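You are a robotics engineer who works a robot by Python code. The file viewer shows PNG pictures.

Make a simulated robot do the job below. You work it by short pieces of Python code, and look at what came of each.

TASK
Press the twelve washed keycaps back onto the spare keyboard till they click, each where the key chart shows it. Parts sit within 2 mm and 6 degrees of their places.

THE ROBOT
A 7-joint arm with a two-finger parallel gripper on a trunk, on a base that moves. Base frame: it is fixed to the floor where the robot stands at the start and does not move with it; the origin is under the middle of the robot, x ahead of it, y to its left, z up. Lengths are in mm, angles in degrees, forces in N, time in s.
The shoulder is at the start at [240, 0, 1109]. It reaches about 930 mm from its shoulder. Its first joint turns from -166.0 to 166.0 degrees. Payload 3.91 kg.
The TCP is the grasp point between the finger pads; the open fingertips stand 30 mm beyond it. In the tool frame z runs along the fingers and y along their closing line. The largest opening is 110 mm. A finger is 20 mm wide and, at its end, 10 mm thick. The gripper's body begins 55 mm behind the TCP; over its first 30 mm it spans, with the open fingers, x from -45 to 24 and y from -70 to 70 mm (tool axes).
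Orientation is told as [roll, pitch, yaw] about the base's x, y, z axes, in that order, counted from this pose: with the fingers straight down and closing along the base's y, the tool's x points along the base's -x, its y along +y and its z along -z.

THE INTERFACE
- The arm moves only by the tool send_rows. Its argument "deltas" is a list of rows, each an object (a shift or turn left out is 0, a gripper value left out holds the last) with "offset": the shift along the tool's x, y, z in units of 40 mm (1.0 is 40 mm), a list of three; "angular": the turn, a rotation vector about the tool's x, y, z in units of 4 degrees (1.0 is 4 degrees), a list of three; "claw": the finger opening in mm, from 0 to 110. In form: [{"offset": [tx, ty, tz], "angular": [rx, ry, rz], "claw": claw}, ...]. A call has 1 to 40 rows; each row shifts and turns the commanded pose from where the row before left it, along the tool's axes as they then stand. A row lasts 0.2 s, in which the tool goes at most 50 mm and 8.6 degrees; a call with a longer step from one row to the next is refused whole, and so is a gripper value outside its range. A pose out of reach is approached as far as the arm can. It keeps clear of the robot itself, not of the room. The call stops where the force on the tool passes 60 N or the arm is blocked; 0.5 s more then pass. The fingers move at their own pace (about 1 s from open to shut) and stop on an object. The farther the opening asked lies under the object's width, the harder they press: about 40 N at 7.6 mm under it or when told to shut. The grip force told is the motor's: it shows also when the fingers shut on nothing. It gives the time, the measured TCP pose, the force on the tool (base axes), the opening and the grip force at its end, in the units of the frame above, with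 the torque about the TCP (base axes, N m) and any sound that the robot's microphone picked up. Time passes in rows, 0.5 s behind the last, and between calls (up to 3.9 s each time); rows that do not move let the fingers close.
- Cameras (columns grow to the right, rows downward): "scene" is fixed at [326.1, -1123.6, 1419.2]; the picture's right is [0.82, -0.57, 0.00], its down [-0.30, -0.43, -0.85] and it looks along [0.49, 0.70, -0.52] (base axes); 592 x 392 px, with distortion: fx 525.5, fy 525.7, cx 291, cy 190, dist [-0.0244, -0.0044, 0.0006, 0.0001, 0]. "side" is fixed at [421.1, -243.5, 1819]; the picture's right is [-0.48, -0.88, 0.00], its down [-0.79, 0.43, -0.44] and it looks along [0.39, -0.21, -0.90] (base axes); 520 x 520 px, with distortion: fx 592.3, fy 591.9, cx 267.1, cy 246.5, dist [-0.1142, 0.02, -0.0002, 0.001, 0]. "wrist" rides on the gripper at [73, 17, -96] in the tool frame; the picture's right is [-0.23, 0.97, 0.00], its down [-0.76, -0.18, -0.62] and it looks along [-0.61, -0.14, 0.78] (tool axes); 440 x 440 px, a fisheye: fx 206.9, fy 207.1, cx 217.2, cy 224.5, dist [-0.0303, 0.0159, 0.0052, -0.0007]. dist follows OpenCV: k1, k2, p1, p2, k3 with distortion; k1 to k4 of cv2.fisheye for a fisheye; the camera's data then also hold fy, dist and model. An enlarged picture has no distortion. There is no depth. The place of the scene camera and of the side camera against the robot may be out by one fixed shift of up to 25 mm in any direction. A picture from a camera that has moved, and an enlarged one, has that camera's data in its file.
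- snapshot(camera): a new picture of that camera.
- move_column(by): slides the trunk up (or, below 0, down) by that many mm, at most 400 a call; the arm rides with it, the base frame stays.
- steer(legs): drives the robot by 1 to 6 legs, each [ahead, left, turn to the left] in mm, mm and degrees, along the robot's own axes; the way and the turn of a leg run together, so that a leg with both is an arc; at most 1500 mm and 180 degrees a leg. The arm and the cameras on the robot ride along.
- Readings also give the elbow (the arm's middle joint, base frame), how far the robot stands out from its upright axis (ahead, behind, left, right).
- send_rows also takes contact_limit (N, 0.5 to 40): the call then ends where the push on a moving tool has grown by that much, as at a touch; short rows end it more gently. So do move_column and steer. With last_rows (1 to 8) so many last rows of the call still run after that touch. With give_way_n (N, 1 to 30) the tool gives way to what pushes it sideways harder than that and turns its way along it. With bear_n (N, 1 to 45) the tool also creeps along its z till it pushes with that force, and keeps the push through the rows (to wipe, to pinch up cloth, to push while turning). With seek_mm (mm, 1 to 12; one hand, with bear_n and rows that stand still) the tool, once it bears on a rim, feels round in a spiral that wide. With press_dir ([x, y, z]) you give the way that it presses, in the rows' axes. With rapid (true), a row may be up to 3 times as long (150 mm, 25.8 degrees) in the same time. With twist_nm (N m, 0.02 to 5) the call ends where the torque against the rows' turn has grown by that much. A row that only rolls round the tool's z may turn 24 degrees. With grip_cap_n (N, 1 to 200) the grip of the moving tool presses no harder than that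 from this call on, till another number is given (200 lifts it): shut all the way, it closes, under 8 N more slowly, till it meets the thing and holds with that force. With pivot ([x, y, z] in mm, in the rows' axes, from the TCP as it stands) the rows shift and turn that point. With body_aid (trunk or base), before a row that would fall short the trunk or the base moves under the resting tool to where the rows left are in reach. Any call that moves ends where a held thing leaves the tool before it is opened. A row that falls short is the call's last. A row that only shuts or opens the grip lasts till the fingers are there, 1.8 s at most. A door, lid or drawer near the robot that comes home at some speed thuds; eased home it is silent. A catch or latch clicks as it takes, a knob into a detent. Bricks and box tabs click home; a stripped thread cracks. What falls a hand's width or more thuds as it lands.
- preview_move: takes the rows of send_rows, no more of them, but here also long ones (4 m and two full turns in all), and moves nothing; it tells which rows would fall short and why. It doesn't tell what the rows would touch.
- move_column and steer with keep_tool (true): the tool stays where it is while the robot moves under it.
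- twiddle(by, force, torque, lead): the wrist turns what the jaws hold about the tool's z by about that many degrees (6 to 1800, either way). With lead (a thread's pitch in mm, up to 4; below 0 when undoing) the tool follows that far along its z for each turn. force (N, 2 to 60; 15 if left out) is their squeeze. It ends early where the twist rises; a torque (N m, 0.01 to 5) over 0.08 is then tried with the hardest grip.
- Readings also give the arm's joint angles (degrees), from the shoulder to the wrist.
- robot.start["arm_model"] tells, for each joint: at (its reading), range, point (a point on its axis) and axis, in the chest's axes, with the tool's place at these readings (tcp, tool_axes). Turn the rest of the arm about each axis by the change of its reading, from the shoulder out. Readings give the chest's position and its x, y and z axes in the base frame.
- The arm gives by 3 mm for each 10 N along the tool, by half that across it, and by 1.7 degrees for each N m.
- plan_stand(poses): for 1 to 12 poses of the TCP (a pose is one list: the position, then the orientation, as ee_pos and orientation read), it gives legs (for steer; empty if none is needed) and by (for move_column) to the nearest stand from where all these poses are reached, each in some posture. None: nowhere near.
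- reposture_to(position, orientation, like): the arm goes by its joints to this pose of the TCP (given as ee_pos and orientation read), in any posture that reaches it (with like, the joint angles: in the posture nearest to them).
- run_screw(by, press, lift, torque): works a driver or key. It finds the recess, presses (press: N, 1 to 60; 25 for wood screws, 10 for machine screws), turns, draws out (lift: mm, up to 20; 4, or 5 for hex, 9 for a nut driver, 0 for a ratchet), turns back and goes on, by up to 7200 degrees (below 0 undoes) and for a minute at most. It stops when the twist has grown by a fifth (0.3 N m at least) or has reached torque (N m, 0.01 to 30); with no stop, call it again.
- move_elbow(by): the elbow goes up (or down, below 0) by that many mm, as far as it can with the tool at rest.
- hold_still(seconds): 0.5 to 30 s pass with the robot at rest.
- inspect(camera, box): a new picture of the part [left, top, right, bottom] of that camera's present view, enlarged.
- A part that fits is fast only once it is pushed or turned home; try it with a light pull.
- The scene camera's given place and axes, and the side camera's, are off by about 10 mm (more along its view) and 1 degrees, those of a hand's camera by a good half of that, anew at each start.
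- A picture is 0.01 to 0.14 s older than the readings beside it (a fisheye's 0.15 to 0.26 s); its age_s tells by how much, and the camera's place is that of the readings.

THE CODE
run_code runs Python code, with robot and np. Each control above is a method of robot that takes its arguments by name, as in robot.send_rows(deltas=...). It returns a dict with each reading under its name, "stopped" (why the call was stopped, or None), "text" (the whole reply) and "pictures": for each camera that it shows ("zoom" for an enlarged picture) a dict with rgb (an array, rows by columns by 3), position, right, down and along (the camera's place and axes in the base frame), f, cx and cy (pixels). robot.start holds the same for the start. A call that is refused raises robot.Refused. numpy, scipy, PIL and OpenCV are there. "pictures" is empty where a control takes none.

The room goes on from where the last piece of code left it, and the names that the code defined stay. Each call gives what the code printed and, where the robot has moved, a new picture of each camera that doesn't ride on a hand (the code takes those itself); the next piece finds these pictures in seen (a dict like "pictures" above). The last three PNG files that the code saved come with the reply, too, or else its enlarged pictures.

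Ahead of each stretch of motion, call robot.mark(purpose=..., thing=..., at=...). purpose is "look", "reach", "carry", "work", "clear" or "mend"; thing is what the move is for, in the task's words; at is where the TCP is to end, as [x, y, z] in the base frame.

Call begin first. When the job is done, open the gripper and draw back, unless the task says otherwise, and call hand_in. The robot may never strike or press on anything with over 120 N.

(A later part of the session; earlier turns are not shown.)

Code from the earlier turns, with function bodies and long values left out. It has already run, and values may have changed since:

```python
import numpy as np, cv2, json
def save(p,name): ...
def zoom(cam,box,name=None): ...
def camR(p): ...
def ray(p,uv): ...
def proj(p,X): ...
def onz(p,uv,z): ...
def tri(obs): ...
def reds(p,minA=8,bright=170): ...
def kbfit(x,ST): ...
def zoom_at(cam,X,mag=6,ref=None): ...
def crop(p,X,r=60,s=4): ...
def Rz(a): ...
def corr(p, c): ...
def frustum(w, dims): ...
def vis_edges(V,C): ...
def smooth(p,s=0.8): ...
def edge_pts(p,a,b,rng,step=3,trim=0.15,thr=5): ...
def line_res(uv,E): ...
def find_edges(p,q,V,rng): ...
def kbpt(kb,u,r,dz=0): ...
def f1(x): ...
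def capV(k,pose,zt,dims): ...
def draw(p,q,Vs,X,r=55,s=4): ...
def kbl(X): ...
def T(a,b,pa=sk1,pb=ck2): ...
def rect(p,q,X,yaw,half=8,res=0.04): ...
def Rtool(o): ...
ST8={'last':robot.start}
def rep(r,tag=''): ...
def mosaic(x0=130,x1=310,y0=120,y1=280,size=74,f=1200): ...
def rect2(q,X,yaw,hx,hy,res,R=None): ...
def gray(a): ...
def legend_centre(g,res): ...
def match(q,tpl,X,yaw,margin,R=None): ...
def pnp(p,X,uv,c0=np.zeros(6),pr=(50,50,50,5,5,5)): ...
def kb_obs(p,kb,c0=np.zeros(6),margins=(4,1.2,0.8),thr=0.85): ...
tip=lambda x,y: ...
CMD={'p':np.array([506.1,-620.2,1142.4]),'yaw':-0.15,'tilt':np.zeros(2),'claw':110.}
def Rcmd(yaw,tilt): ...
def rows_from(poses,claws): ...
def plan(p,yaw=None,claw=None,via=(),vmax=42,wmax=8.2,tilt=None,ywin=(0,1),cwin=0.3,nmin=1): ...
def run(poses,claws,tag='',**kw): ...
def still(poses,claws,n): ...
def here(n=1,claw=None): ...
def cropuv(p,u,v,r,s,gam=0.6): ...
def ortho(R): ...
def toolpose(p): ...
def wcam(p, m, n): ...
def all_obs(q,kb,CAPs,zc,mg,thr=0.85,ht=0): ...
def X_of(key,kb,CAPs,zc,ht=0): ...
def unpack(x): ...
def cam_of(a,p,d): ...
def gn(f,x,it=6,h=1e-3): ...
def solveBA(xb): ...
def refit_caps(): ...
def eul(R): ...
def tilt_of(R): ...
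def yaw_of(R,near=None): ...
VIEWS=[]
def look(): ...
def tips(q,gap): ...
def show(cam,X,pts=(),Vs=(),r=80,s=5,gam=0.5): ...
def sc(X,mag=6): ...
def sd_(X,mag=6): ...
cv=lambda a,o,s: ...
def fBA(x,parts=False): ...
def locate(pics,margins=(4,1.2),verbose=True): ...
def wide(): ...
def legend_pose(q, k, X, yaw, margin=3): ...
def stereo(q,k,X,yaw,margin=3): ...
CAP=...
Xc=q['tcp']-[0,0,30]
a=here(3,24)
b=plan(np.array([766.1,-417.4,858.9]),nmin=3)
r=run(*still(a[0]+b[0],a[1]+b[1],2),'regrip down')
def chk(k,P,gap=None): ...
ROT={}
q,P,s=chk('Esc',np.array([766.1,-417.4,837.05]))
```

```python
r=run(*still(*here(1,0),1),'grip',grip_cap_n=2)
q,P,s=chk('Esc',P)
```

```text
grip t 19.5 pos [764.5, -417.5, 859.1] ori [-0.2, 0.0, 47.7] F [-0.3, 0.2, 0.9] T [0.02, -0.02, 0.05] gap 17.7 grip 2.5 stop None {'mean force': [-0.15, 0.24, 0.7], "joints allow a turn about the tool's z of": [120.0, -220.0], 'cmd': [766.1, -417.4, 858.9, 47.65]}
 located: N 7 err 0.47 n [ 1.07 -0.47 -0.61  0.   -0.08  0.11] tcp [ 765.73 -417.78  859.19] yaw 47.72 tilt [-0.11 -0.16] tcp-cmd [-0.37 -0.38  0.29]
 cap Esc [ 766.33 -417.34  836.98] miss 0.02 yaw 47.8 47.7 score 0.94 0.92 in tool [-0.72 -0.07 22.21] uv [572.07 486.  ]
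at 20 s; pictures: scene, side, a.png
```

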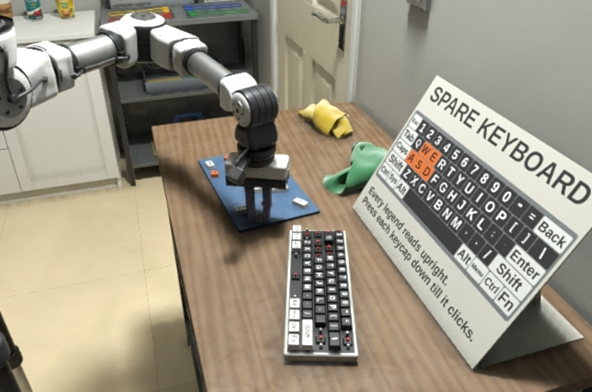

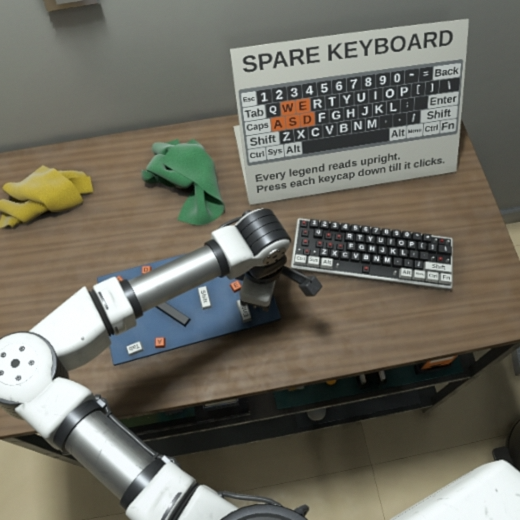

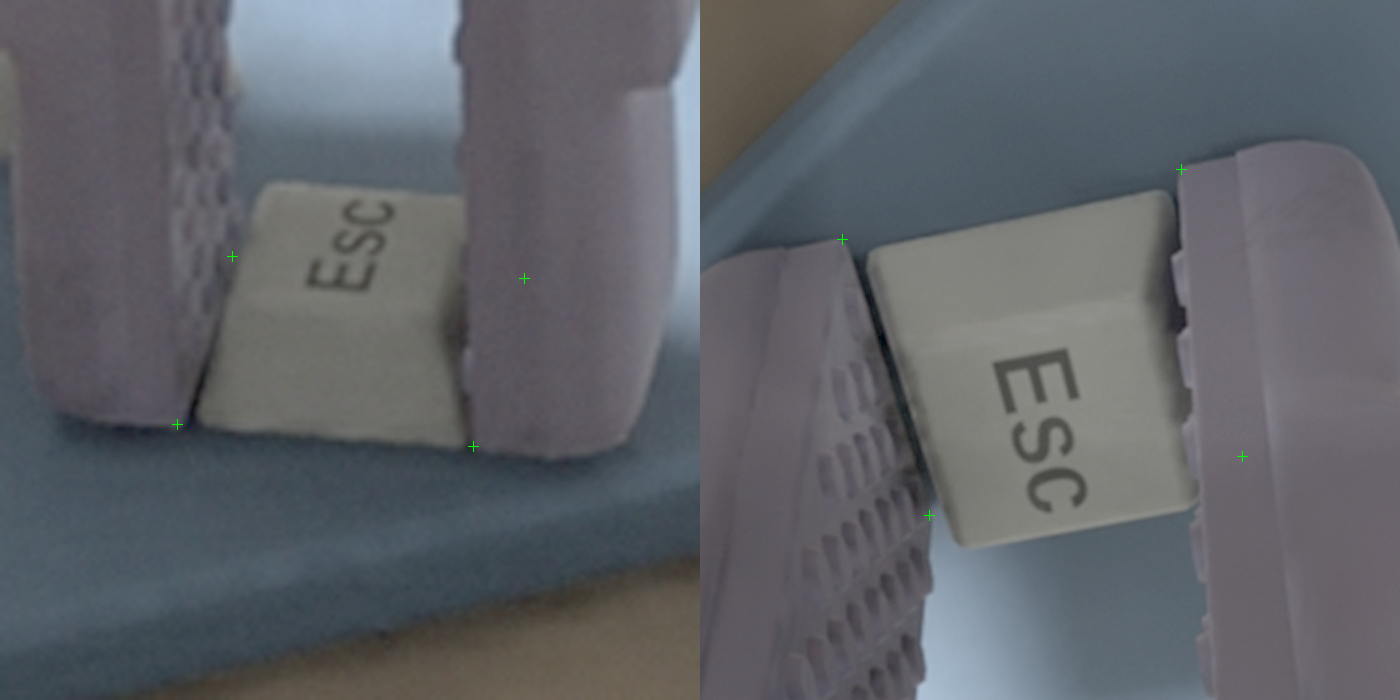

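```python
robot.mark(purpose='carry',thing='Esc keycap',at=(CMD['p']+[0,0,4]).tolist())
r=run(*plan(CMD['p']+[0,0,4],nmin=1),'lift',grip_cap_n=1)
q,P2,s=chk('Esc',P+[0,0,2])
```

```text
lift t 20.4 pos [764.8, -417.5, 863.4] ori [-0.2, 0.0, 47.7] F [0.4, 0.7, 0.2] T [-0.03, 0.04, 0.03] gap 15.4 grip 6.2 stop stopped in row 1: the held thing left the tool; the commanded pose is now the measured one {"joints allow a turn about the tool's z of": [120.0, -220.0], 'stopped in row 1': 'the held thing left the tool; the commanded pose is now the measured one', 'cmd': [766.1, -417.4, 862.9, 47.65]}
 located: N 8 err 0.39 n [ 0.54 -0.17 -1.02  0.07 -0.03  0.05] tcp [ 765.78 -417.81  863.02] yaw 47.73 tilt [-0.1  -0.19] tcp-cmd [-0.32 -0.41  0.12]
 cap Esc [ 766.31 -417.34  837.  ] miss 0.01 yaw 47.6 48.0 score 0.95 0.89 in tool [-0.68  0.01 26.02] uv [573.04 467.85]
at 20 s; pictures: scene, side, a.png
```

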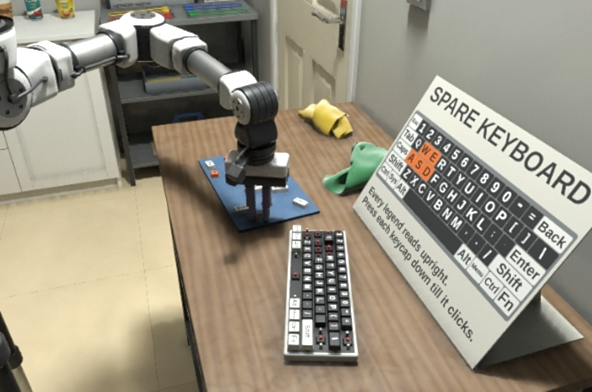

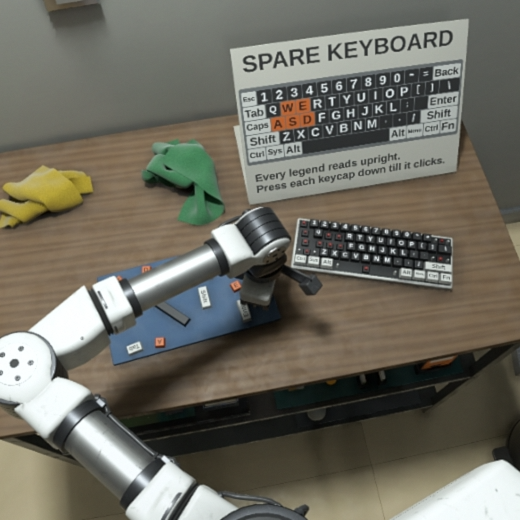

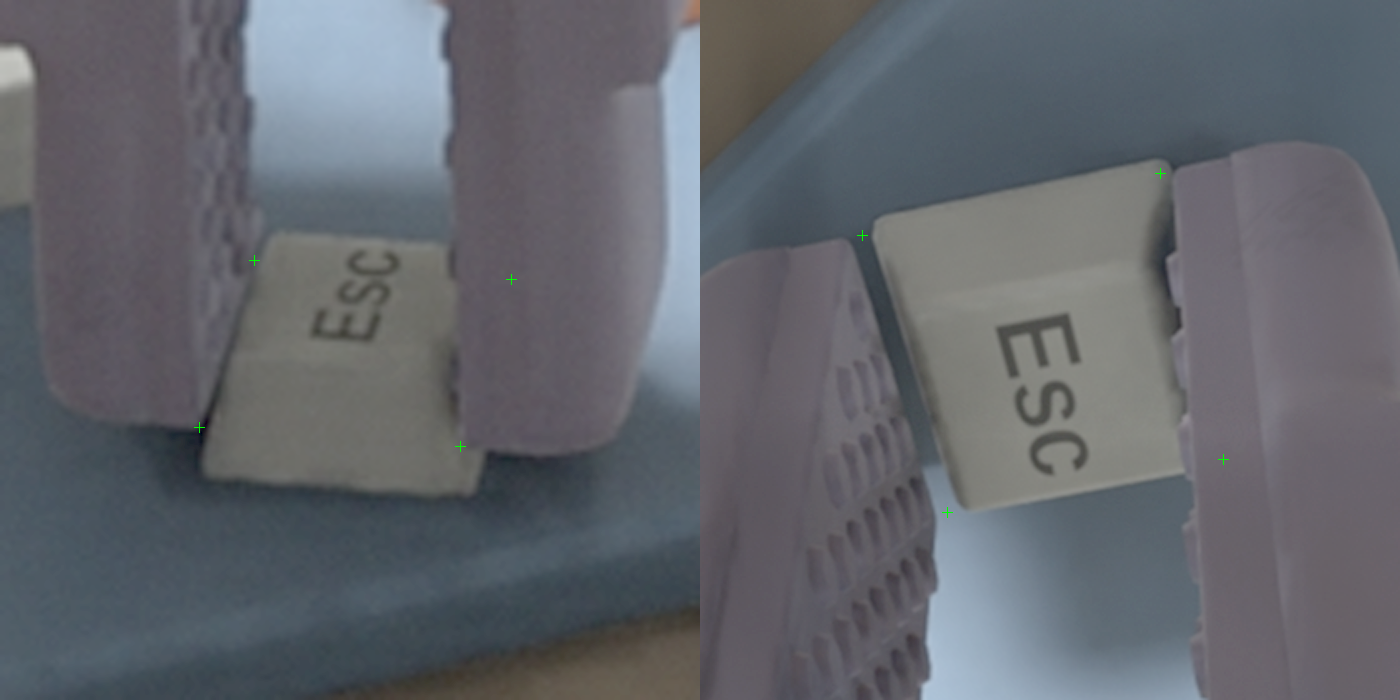

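```python
CMD['p']=np.array([765.8,-417.8,863.1])
robot.mark(purpose='mend',thing='Esc keycap',at=[766.0,-417.6,858.6])
a=here(1,21); b=plan(np.array([766.0,-417.6,858.7]),nmin=2)
r=run(*still(a[0]+b[0],a[1]+b[1],2),'regrip down')
q,P,s=chk('Esc',P)
if 7.5<30-(q['tcp'][2]-P[2])<9.3:
    r=run(*still(*here(1,0),1),'grip',grip_cap_n=16)
    q,P,s=chk('Esc',P)
```

```text
regrip down t 21.7 pos [765.0, -418.0, 858.3] ori [-0.2, 0.0, 47.7] F [-1.1, 0.2, 0.0] T [-0.03, -0.02, -0.06] gap 21.3 grip 0.1 stop None {'mean force': [0.12, -0.19, -0.13], "joints allow a turn about the tool's z of": [120.0, -220.0], 'cmd': [766.0, -417.6, 858.7, 47.65]}
 located: N 8 err 0.34 n [-0.03  1.2  -0.01 -0.07 -0.06  0.08] tcp [ 765.76 -417.73  858.55] yaw 47.72 tilt [-0.15 -0.16] tcp-cmd [-0.24 -0.13 -0.15]
 cap Esc [ 766.09 -417.49  837.2 ] miss 0.01 yaw 47.7 47.8 score 0.90 0.93 in tool [-0.4   0.   21.35] uv [571.85 487.71]
grip t 22.7 pos [765.5, -418.1, 860.2] ori [-0.3, -0.1, 47.7] F [-0.5, 0.0, 5.1] T [0.02, 0.0, 0.01] gap 16.2 grip 12.4 stop None {'mean force': [-0.12, 0.04, 2.08], "joints allow a turn about the tool's z of": [120.0, -220.0], 'cmd': [766.0, -417.6, 858.7, 47.65]}
 located: N 8 err 0.29 n [-0.07 -0.02 -0.07 -0.02  0.01  0.02] tcp [ 765.64 -417.78  860.23] yaw 47.72 tilt [-0.16 -0.26] tcp-cmd [-0.36 -0.18  1.53]
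 cap Esc [ 766.11 -417.46  837.14] miss 0.00 yaw 47.8 47.7 score 0.94 0.91 in tool [-0.53 -0.   23.09] uv [572.26 480.38]
at 23 s; pictures: scene, side, a.png
```

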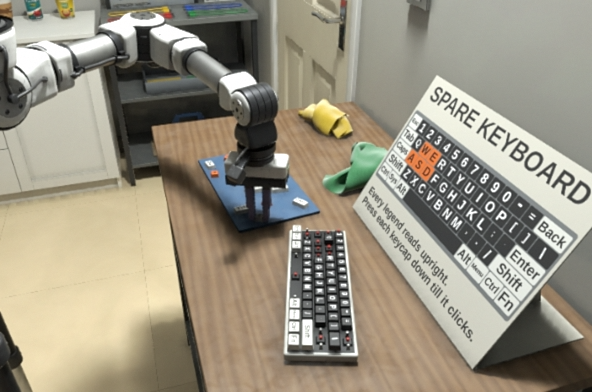

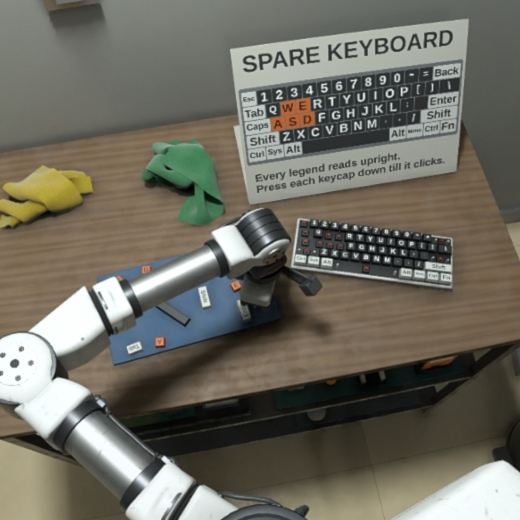

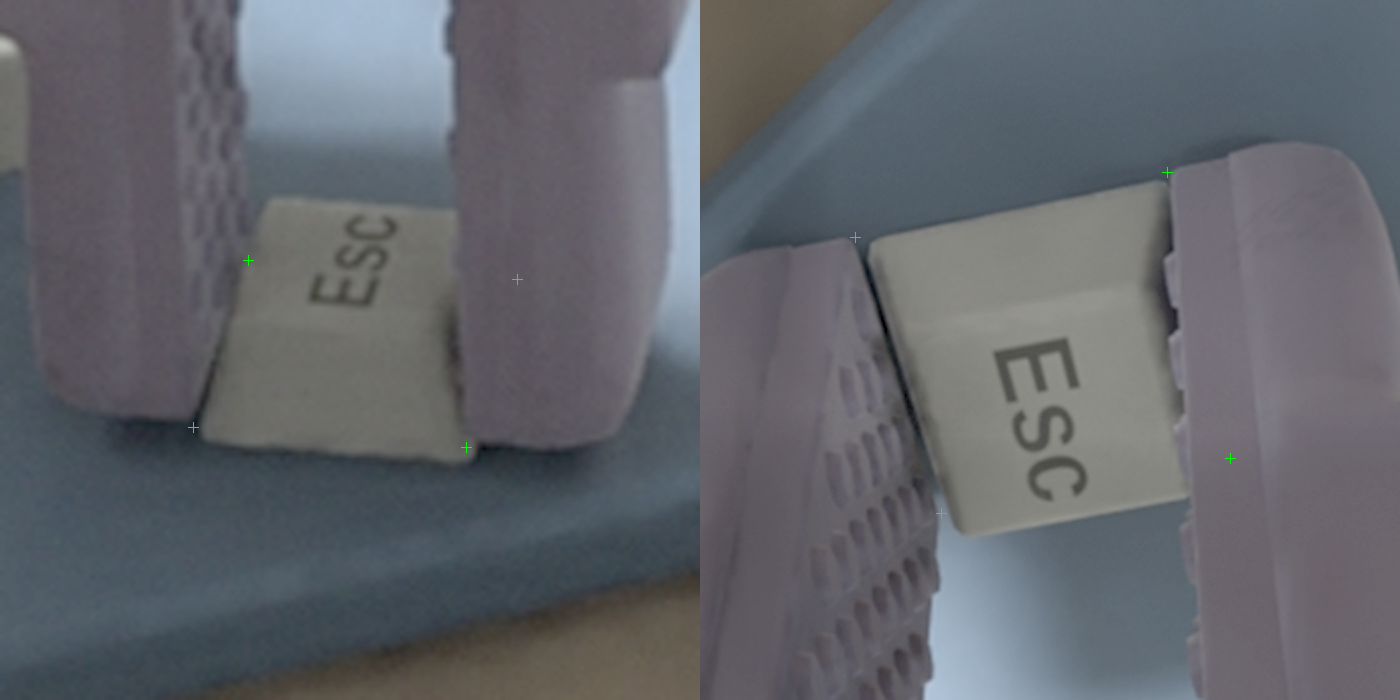

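```python
r=rep(robot.hold_still(seconds=1.0),'hold')
q,P,s=chk('Esc',P)
def visgap(q):
    # gap from the silhouette of the two pads' end corners in the wrist picture
    out=[]
    g=ST8['last']['finger_gap'] if 'read' not in q else q['read']['finger_gap']
    for sy,A,Bp in((-1,(8,30),(-8,30)),(1,(9.5,29.5),(9.5,24))):
        Pt=lambda xz,y:q['tcp']+q['Rt']@[xz[0],sy*y,xz[1]]
        y0=g/2+0.9
        a,b=proj(q,[Pt(A,y0),Pt(Bp,y0)]); E=edge_pts(q,a,b,5,thr=1.5)
        f=lambda y:np.median(line_res(proj(q,[Pt(A,y),Pt(Bp,y)]),[((0,1),E)]))
        out.append(y0-f(y0)/(f(y0+1)-f(y0)))
    return np.array(out)
for pics,qq in VIEWS:
    qn=locate(pics,verbose=False); rd=qn['read']; print(rd['time_s'],'read gap',rd['finger_gap'],'grip',rd['grip_force'],'vis',visgap(qn),visgap(qn).sum().round(2),'depth %.2f'%(837.05+30-qn['tcp'][2]))
save(VIEWS[-1][0][0],'b.png')
```

```text
hold t 23.7 pos [765.5, -418.1, 860.5] ori [-0.4, -0.1, 47.5] F [-0.1, 1.1, 6.0] T [0.0, 0.03, 0.0] gap 15.8 grip 15.3 stop None {'mean force': [-0.03, 0.35, 5.67]}
 located: N 8 err 0.31 n [-0.06  0.01  0.48 -0.08 -0.02  0.01] tcp [ 765.56 -417.87  861.13] yaw 47.72 tilt [-0.24 -0.35] tcp-cmd [-0.44 -0.27  2.43]
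 cap Esc [ 766.06 -417.56  837.21] miss 0.00 yaw 47.7 47.7 score 0.93 0.90 in tool [-0.55  0.01 23.93] uv [572.52 476.58]
7.0 read gap 24.1 grip 0.0 vis [12.74 12.64] 25.38 depth 2.74
8.3 read gap 13.8 grip 7.1 vis [7.87 7.92] 15.79 depth 1.63
9.2 read gap 9.7 grip 0.1 vis [5.77 5.59] 11.36 depth -1.34
9.2 read gap 9.7 grip 0.1 vis [5.77 5.58] 11.35 depth -1.33
11.5 read gap 22.9 grip 0.1 vis [12.19 12.1 ] 24.29 depth 3.80
13.1 read gap 14.3 grip 5.2 vis [8.01 7.93] 15.94 depth 2.50
14.1 read gap 14.3 grip 5.0 vis [8.02 7.93] 15.95 depth 2.51
16.2 read gap 0.0 grip 31.3 vis [1.14 1.37] 2.51 depth -0.11
18.3 read gap 24.0 grip 0.1 vis [12.72 12.64] 25.36 depth 8.60
19.5 read gap 17.7 grip 2.5 vis [9.51 9.44] 18.95 depth 7.86
20.4 read gap 15.4 grip 6.2 vis [9.11 8.48] 17.59 depth 4.03
21.7 read gap 21.3 grip 0.1 vis [11.44 11.35] 22.8 depth 8.50
22.7 read gap 16.2 grip 12.4 vis [8.82 9.  ] 17.83 depth 6.82
23.7 read gap 15.8 grip 15.3 vis [8.71 8.66] 17.38 depth 5.92
at 24 s; pictures: scene, side, a.png, b.png
```

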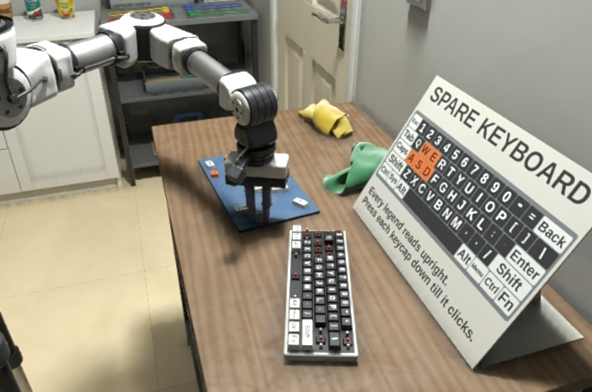

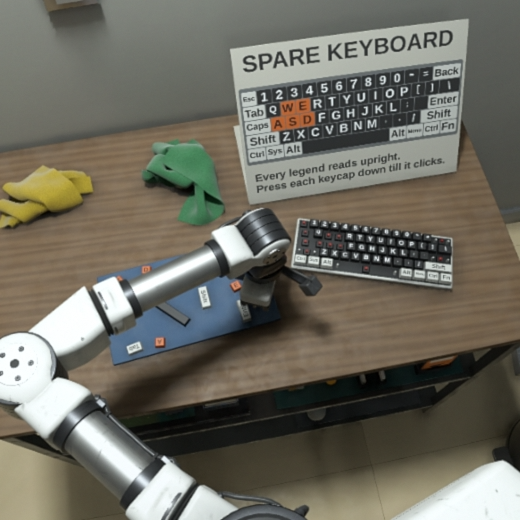

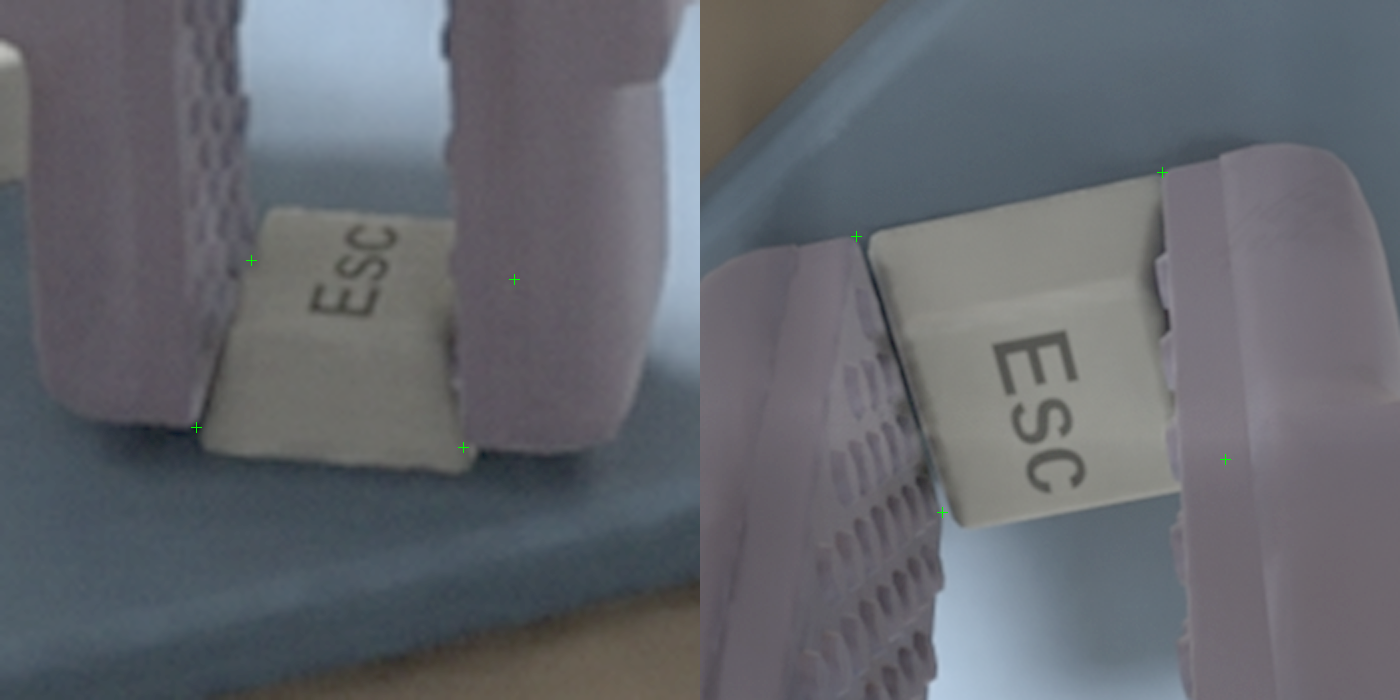

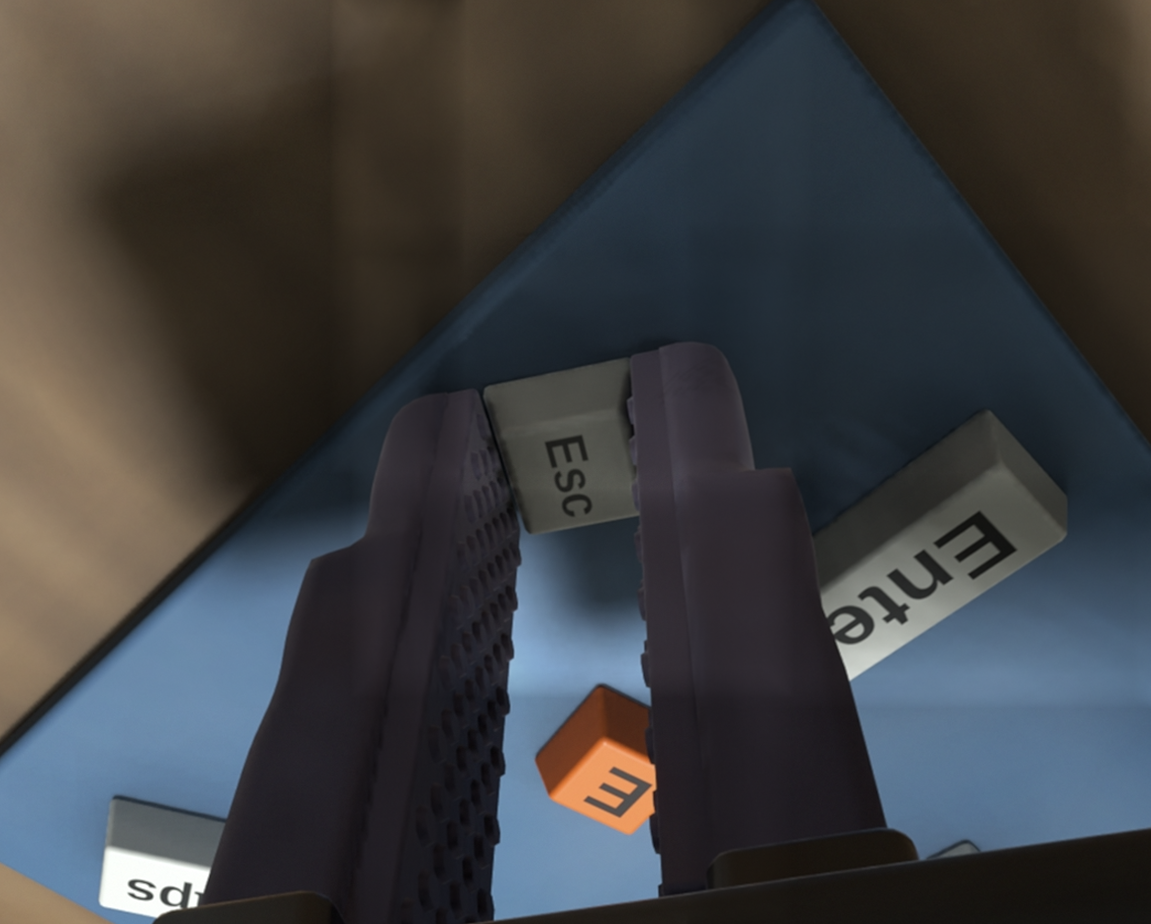

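```python
r=run(*still(*here(1,0),3),'grip30',grip_cap_n=30)
q,P,s=chk('Esc',P); print(visgap(q).sum()-1.35)
```

```text
grip30 t 24.6 pos [765.5, -418.4, 863.9] ori [-0.4, -0.1, 47.5] F [-0.8, -0.2, 11.2] T [0.07, 0.09, -0.01] gap 14.3 grip 33.4 stop None {'mean force': [-0.25, 0.35, 8.65], "joints allow a turn about the tool's z of": [120.0, -220.0], 'cmd': [766.0, -417.6, 858.7, 47.65]}
 located: N 8 err 0.35 n [-0.29 -0.2  -0.14 -0.   -0.05 -0.01] tcp [ 765.3  -417.87  862.67] yaw 47.72 tilt [-0.28 -0.44] tcp-cmd [-0.7  -0.27  3.97]
 cap Esc [ 766.08 -417.52  837.15] miss 0.00 yaw 47.7 47.8 score 0.93 0.86 in tool [-0.74 -0.12 25.53] uv [571.94 470.85]
15.019758548021782
at 25 s; pictures: scene, side, a.png
```

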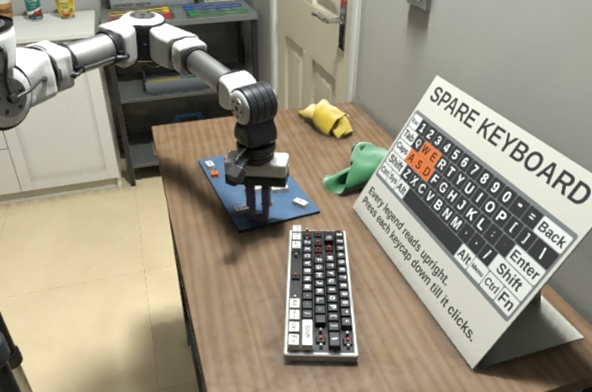

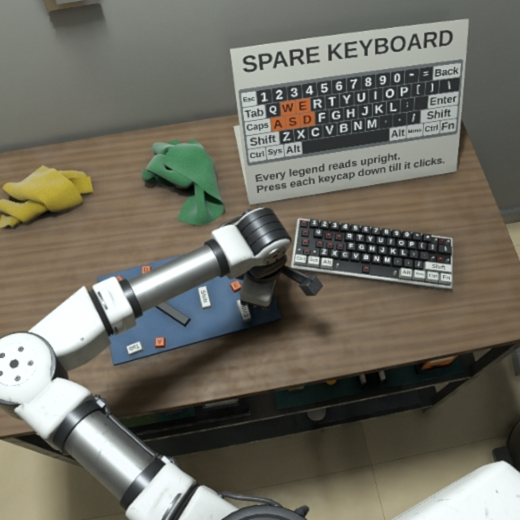

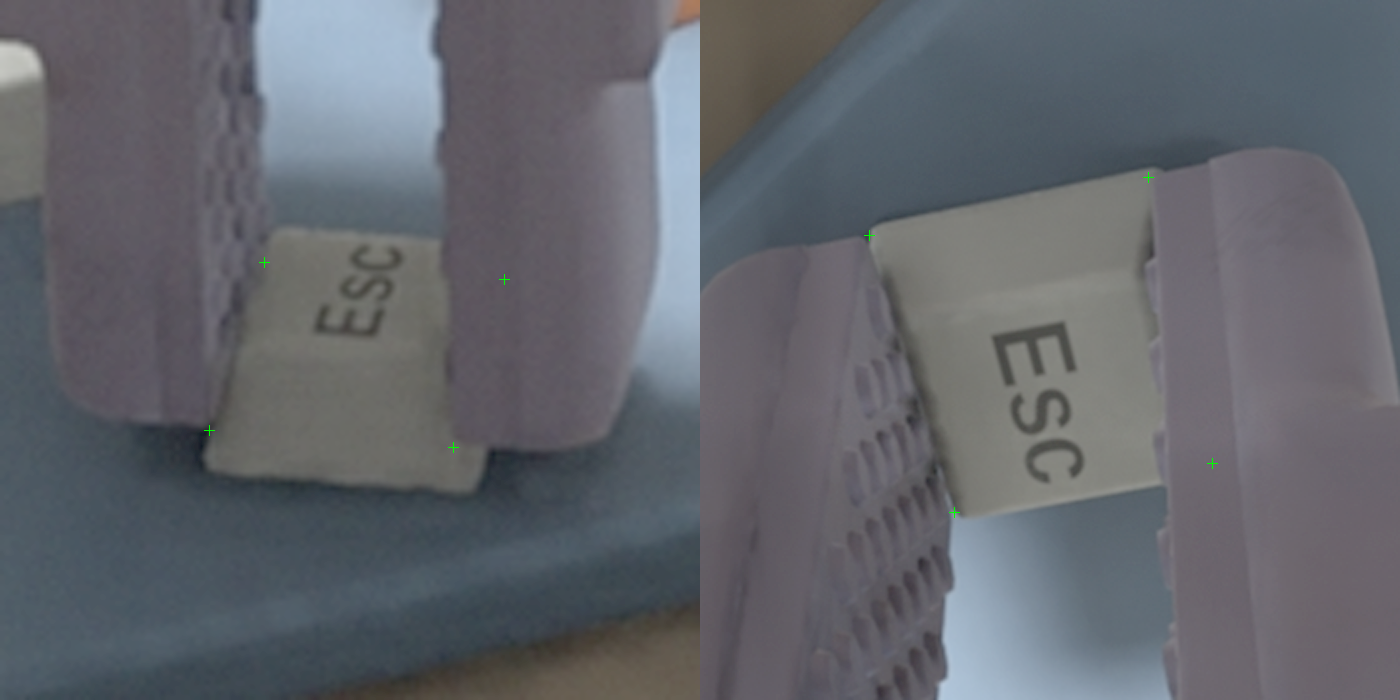

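```python
robot.mark(purpose='mend',thing='Esc keycap',at=[766.0,-417.6,857.9])
a=here(1,21); b=plan(np.array([766.2,-417.6,855.0]),nmin=3,tilt=CMD['tilt']+[0.25,0.35])
r=run(*still(a[0]+b[0],a[1]+b[1],3),'on mat',grip_cap_n=8)
q,P,s=chk('Esc',P)
```

```text
on mat t 27.0 pos [766.3, -417.2, 857.7] ori [0.0, 0.0, 47.6] F [-0.4, 0.7, 7.8] T [-0.02, 0.02, 0.01] gap 20.8 grip 0.0 stop None {'mean force': [0.17, 0.9, 6.99], "joints allow a turn about the tool's z of": [120.0, -220.0], 'cmd': [766.2, -417.6, 855.0, 47.65]}
 located: N 8 err 0.38 n [-1.38 -0.03  0.49  0.01 -0.07  0.05] tcp [ 766.46 -417.52  858.15] yaw 47.70 tilt [ 0.01 -0.03] tcp-cmd [0.26 0.08 3.15]
 cap Esc [ 766.21 -417.44  836.92] miss 0.01 yaw 47.7 47.7 score 0.94 0.94 in tool [ 0.13  0.25 21.24] uv [572.91 483.86]
at 27 s; pictures: scene, side, a.png
```

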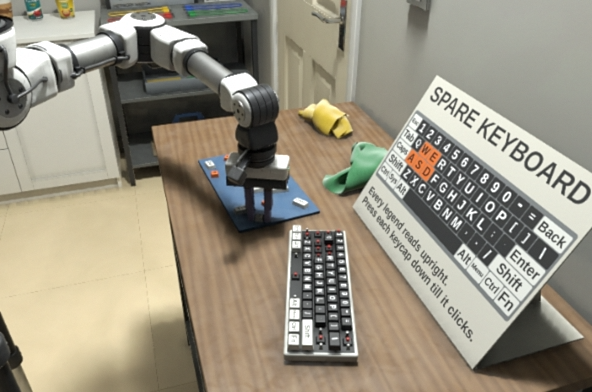

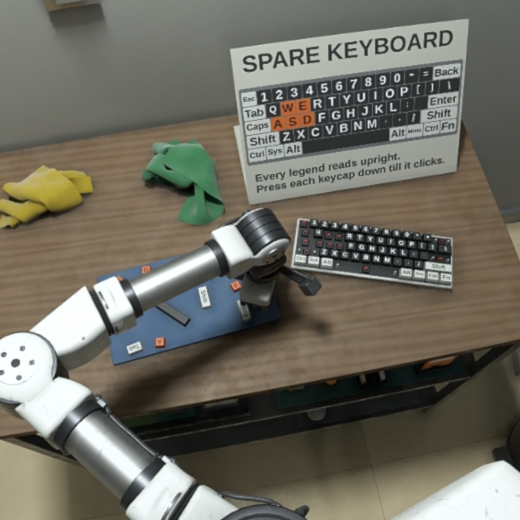

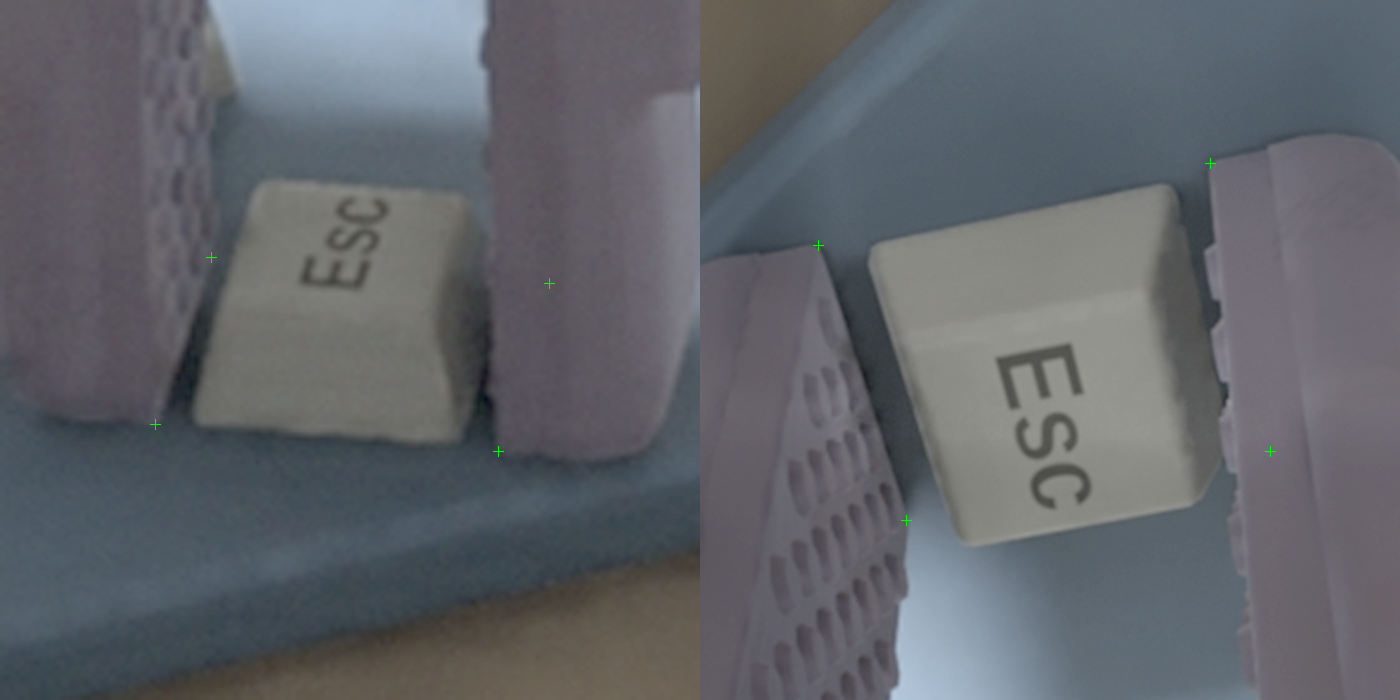

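```python
r=run(*still(*here(1,0),2),'grip',grip_cap_n=8)
q,P,s=chk('Esc',P); print(visgap(q).sum()-1.35)
```

```text
grip t 28.6 pos [766.4, -417.3, 857.7] ori [0.0, 0.0, 47.6] F [-0.1, -0.4, 7.2] T [-0.01, -0.02, 0.01] gap 17.6 grip 8.8 stop None {'mean force': [0.03, 0.48, 7.24], "joints allow a turn about the tool's z of": [120.0, -220.0], 'cmd': [766.2, -417.6, 855.0, 47.65]}
 located: N 7 err 0.44 n [-1.21 -0.08  0.31 -0.07 -0.05  0.04] tcp [ 766.61 -417.63  857.93] yaw 47.65 tilt [-0.08  0.02] tcp-cmd [ 0.41 -0.03  2.93]
 cap Esc [ 766.29 -417.84  837.09] miss 0.01 yaw 47.7 47.8 score 0.94 0.93 in tool [ 0.35  0.11 20.85] uv [571.2  484.26]
17.60159473505231
at 29 s; pictures: scene, side, a.png
```

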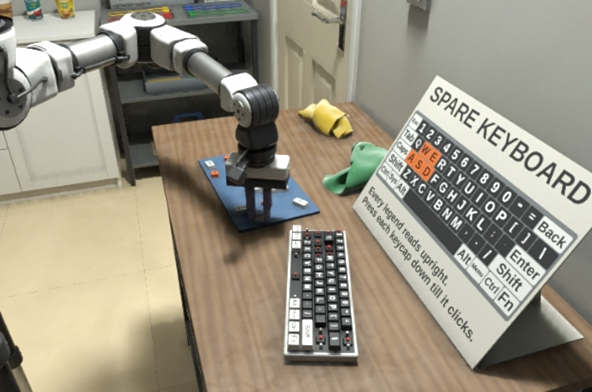

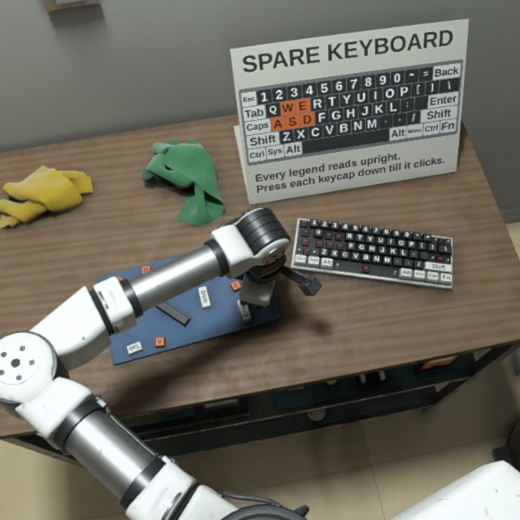

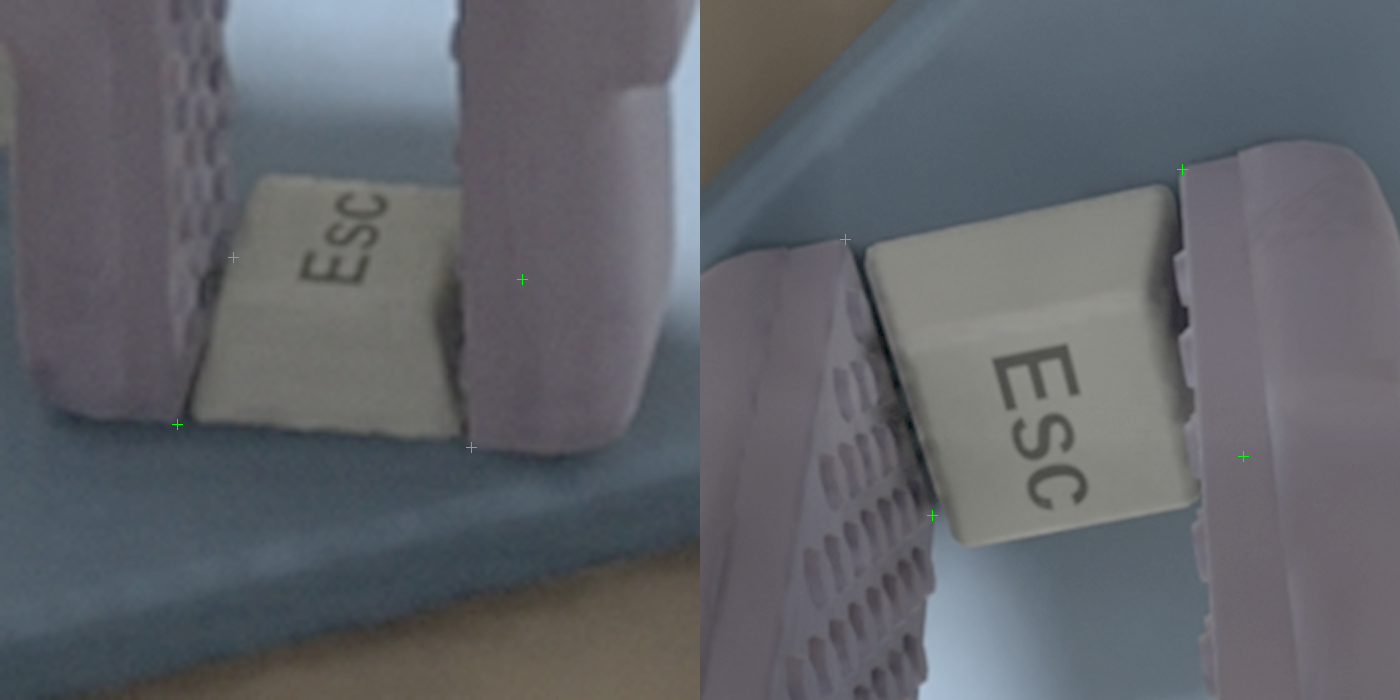

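```python
robot.mark(purpose='carry',thing='Esc keycap',at=(CMD['p']+[0,0,6]).tolist())
r=run(*still(*plan(CMD['p']+[0,0,6],nmin=2),1),'lift')
q,P2,s=chk('Esc',P+[0,0,1.5]); print(visgap(q).sum()-1.35)
```

```text
lift t 30.0 pos [766.2, -418.0, 862.2] ori [0.1, 0.0, 47.4] F [0.0, -0.6, 3.2] T [0.0, 0.0, -0.03] gap 15.7 grip 5.5 stop None {"joints allow a turn about the tool's z of": [120.0, -220.0], 'cmd': [766.2, -417.6, 861.0, 47.65]}
 located: N 8 err 0.29 n [ 0.18 -0.14 -0.34 -0.03 -0.12  0.  ] tcp [ 766.4  -417.66  862.85] yaw 47.64 tilt [0.02 0.12] tcp-cmd [ 0.2  -0.06  1.85]
 cap Esc [ 766.38 -417.59  837.09] miss 0.01 yaw 47.6 47.7 score 0.94 0.92 in tool [-0.06  0.01 25.75] uv [571.79 464.39]
15.671990137980837
at 30 s; pictures: scene, side, a.png
```

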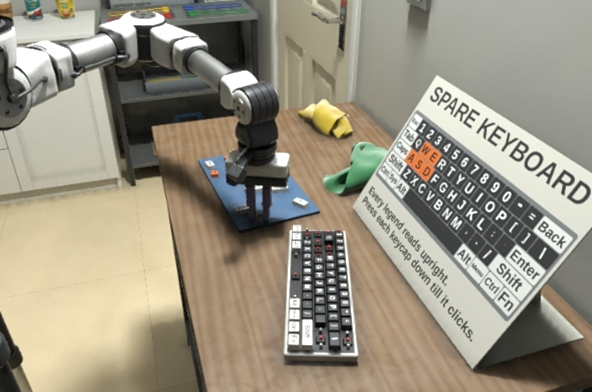

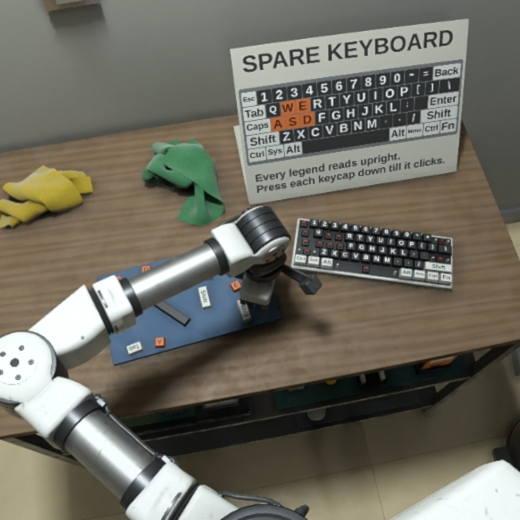

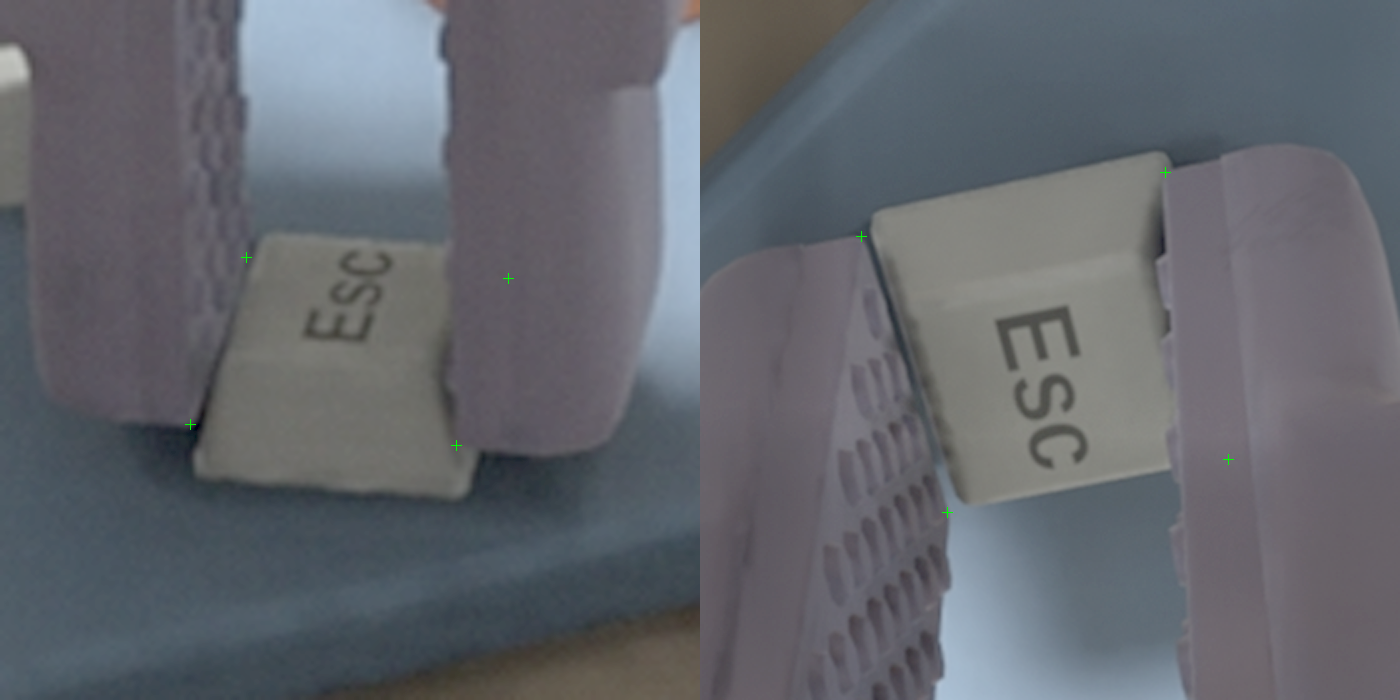

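```python
Rt=q['Rt']; d=Rt@np.array([1.5,-1.5,0]); d[2]=0
robot.mark(purpose='mend',thing='Esc keycap',at=(CMD['p']+d-[0,0,0]).tolist())
r=run(*still(*plan(CMD['p']+[0,0,-3],nmin=1),3),'down',grip_cap_n=16)
q,P,s=chk('Esc',P2)
r=run(*still(*plan(CMD['p']+d,nmin=1),5),'nudge')
q,P,s=chk('Esc',P)
```

```text
down t 30.9 pos [766.9, -418.2, 861.3] ori [0.0, 0.0, 47.4] F [0.6, 0.3, 7.5] T [0.01, 0.02, 0.04] gap 16.1 grip 17.1 stop None {'mean force': [0.01, 0.5, 6.7], "joints allow a turn about the tool's z of": [120.0, -220.0], 'cmd': [766.2, -417.6, 858.0, 47.65]}
 located: N 8 err 0.48 n [ 0.33  0.96 -0.9  -0.02 -0.12  0.09] tcp [ 766.28 -417.63  861.11] yaw 47.63 tilt [0.05 0.02] tcp-cmd [ 0.08 -0.03  3.11]
 cap Esc [ 766.48 -417.44  836.93] miss 0.01 yaw 47.6 47.6 score 0.95 0.92 in tool [-0.27 -0.04 24.18] uv [571.58 473.34]
nudge t 32.2 pos [766.6, -419.1, 861.0] ori [0.3, -0.2, 47.6] F [-2.2, 2.7, 7.8] T [0.09, 0.06, 0.0] gap 16.1 grip 17.1 stop None {'mean force': [-1.63, 2.81, 7.84], "joints allow a turn about the tool's z of": [120.0, -220.0], 'cmd': [766.3, -419.72, 858.0, 47.65]}
 located: N 8 err 0.4 n [-0.12  0.12  0.44 -0.07 -0.07  0.04] tcp [ 765.59 -419.05  860.8 ] yaw 47.66 tilt [0.15 0.12] tcp-cmd [-0.71  0.67  2.8 ]
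 cap Esc [ 766.32 -417.93  837.23] miss 0.01 yaw 47.7 47.7 score 0.96 0.90 in tool [-1.31  0.13 23.57] uv [575.05 483.79]
at 32 s; pictures: scene, side, a.png
```

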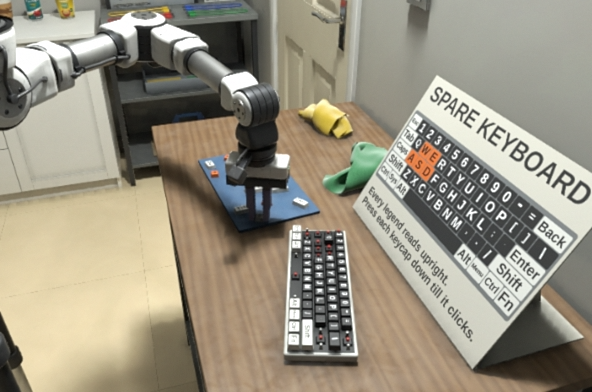

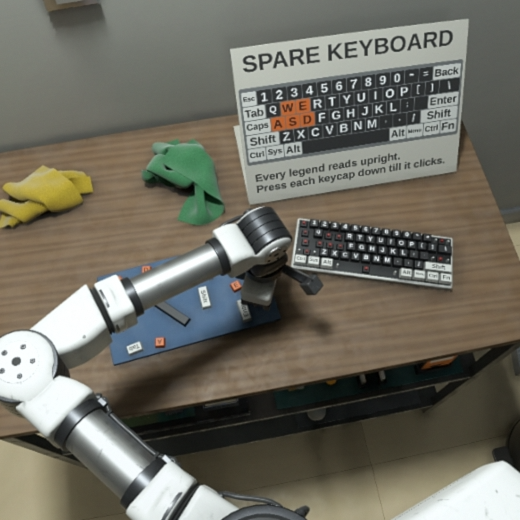

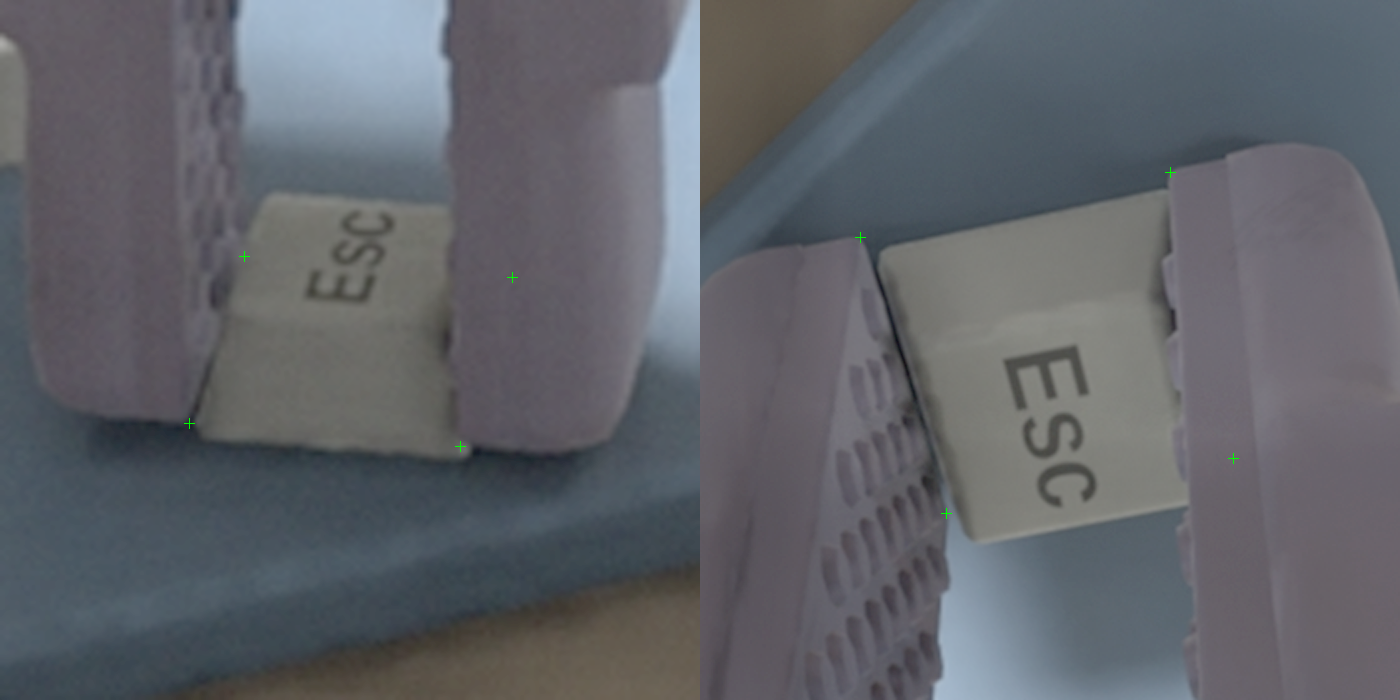

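```python
robot.mark(purpose='mend',thing='Esc keycap',at=[766.3,-417.8,859.5])
a=here(1,21); b=plan(np.array([766.2,-417.8,859.5]),nmin=1)
r=run(a[0]+b[0]+b[0]*2,a[1]+b[1]+[16.3,None],'set opening',grip_cap_n=200)
q,P,s=chk('Esc',P); print(visgap(q).sum()-1.35)
robot.mark(purpose='carry',thing='Esc keycap',at=(CMD['p']+[0,0,5]).tolist())
r=run(*plan(CMD['p']+[0,0,5],nmin=4),'lift')
q,P2,s=chk('Esc',P+[0,0,1]); print(visgap(q).sum()-1.35)
```

```text
set opening t 35.6 pos [766.1, -418.3, 859.2] ori [0.4, -0.1, 47.5] F [-0.4, -0.3, 1.5] T [-0.02, -0.05, 0.01] gap 16.9 grip 3.6 stop None {'mean force': [0.55, -0.66, 4.54], "joints allow a turn about the tool's z of": [120.0, -220.0], 'cmd': [766.2, -417.8, 859.5, 47.65]}
 located: N 8 err 0.4 n [-0.81  0.66 -1.59 -0.09 -0.1   0.12] tcp [ 765.61 -417.43  859.02] yaw 47.68 tilt [0.09 0.12] tcp-cmd [-0.59  0.37 -0.48]
 cap Esc [ 766.39 -417.62  837.  ] miss 0.04 yaw 47.7 47.7 score 0.92 0.92 in tool [-0.39 -0.77 22.01] uv [564.92 485.98]
numpy/_core/fromnumeric.py:3860: RuntimeWarning: Mean of empty slice.
  return _methods._mean(a, axis=axis, dtype=dtype,
numpy/_core/_methods.py:144: RuntimeWarning: invalid value encountered in scalar divide
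  ret = ret.dtype.type(ret / rcount)
nan
lift t 36.8 pos [765.7, -417.3, 864.8] ori [0.2, -0.2, 47.6] F [0.1, 0.0, 0.8] T [0.01, 0.01, -0.02] gap 16.3 grip 0.1 stop stopped in row 4: the held thing left the tool; the commanded pose is now the measured one {"joints allow a turn about the tool's z of": [120.0, -220.0], 'stopped in row 4': 'the held thing left the tool; the commanded pose is now the measured one', 'cmd': [766.2, -417.8, 864.5, 47.65]}
 located: N 8 err 0.29 n [ 0.89  0.75  0.15 -0.06 -0.03  0.03] tcp [ 766.07 -417.88  863.71] yaw 47.67 tilt [0.21 0.1 ] tcp-cmd [-0.13 -0.08 -0.79]
 cap Esc [ 766.25 -417.57  837.11] miss 0.00 yaw 47.7 47.7 score 0.95 0.95 in tool [-0.3  -0.02 26.6 ] uv [571.98 462.52]
16.10450085621826
at 37 s; pictures: scene, side, a.png
```

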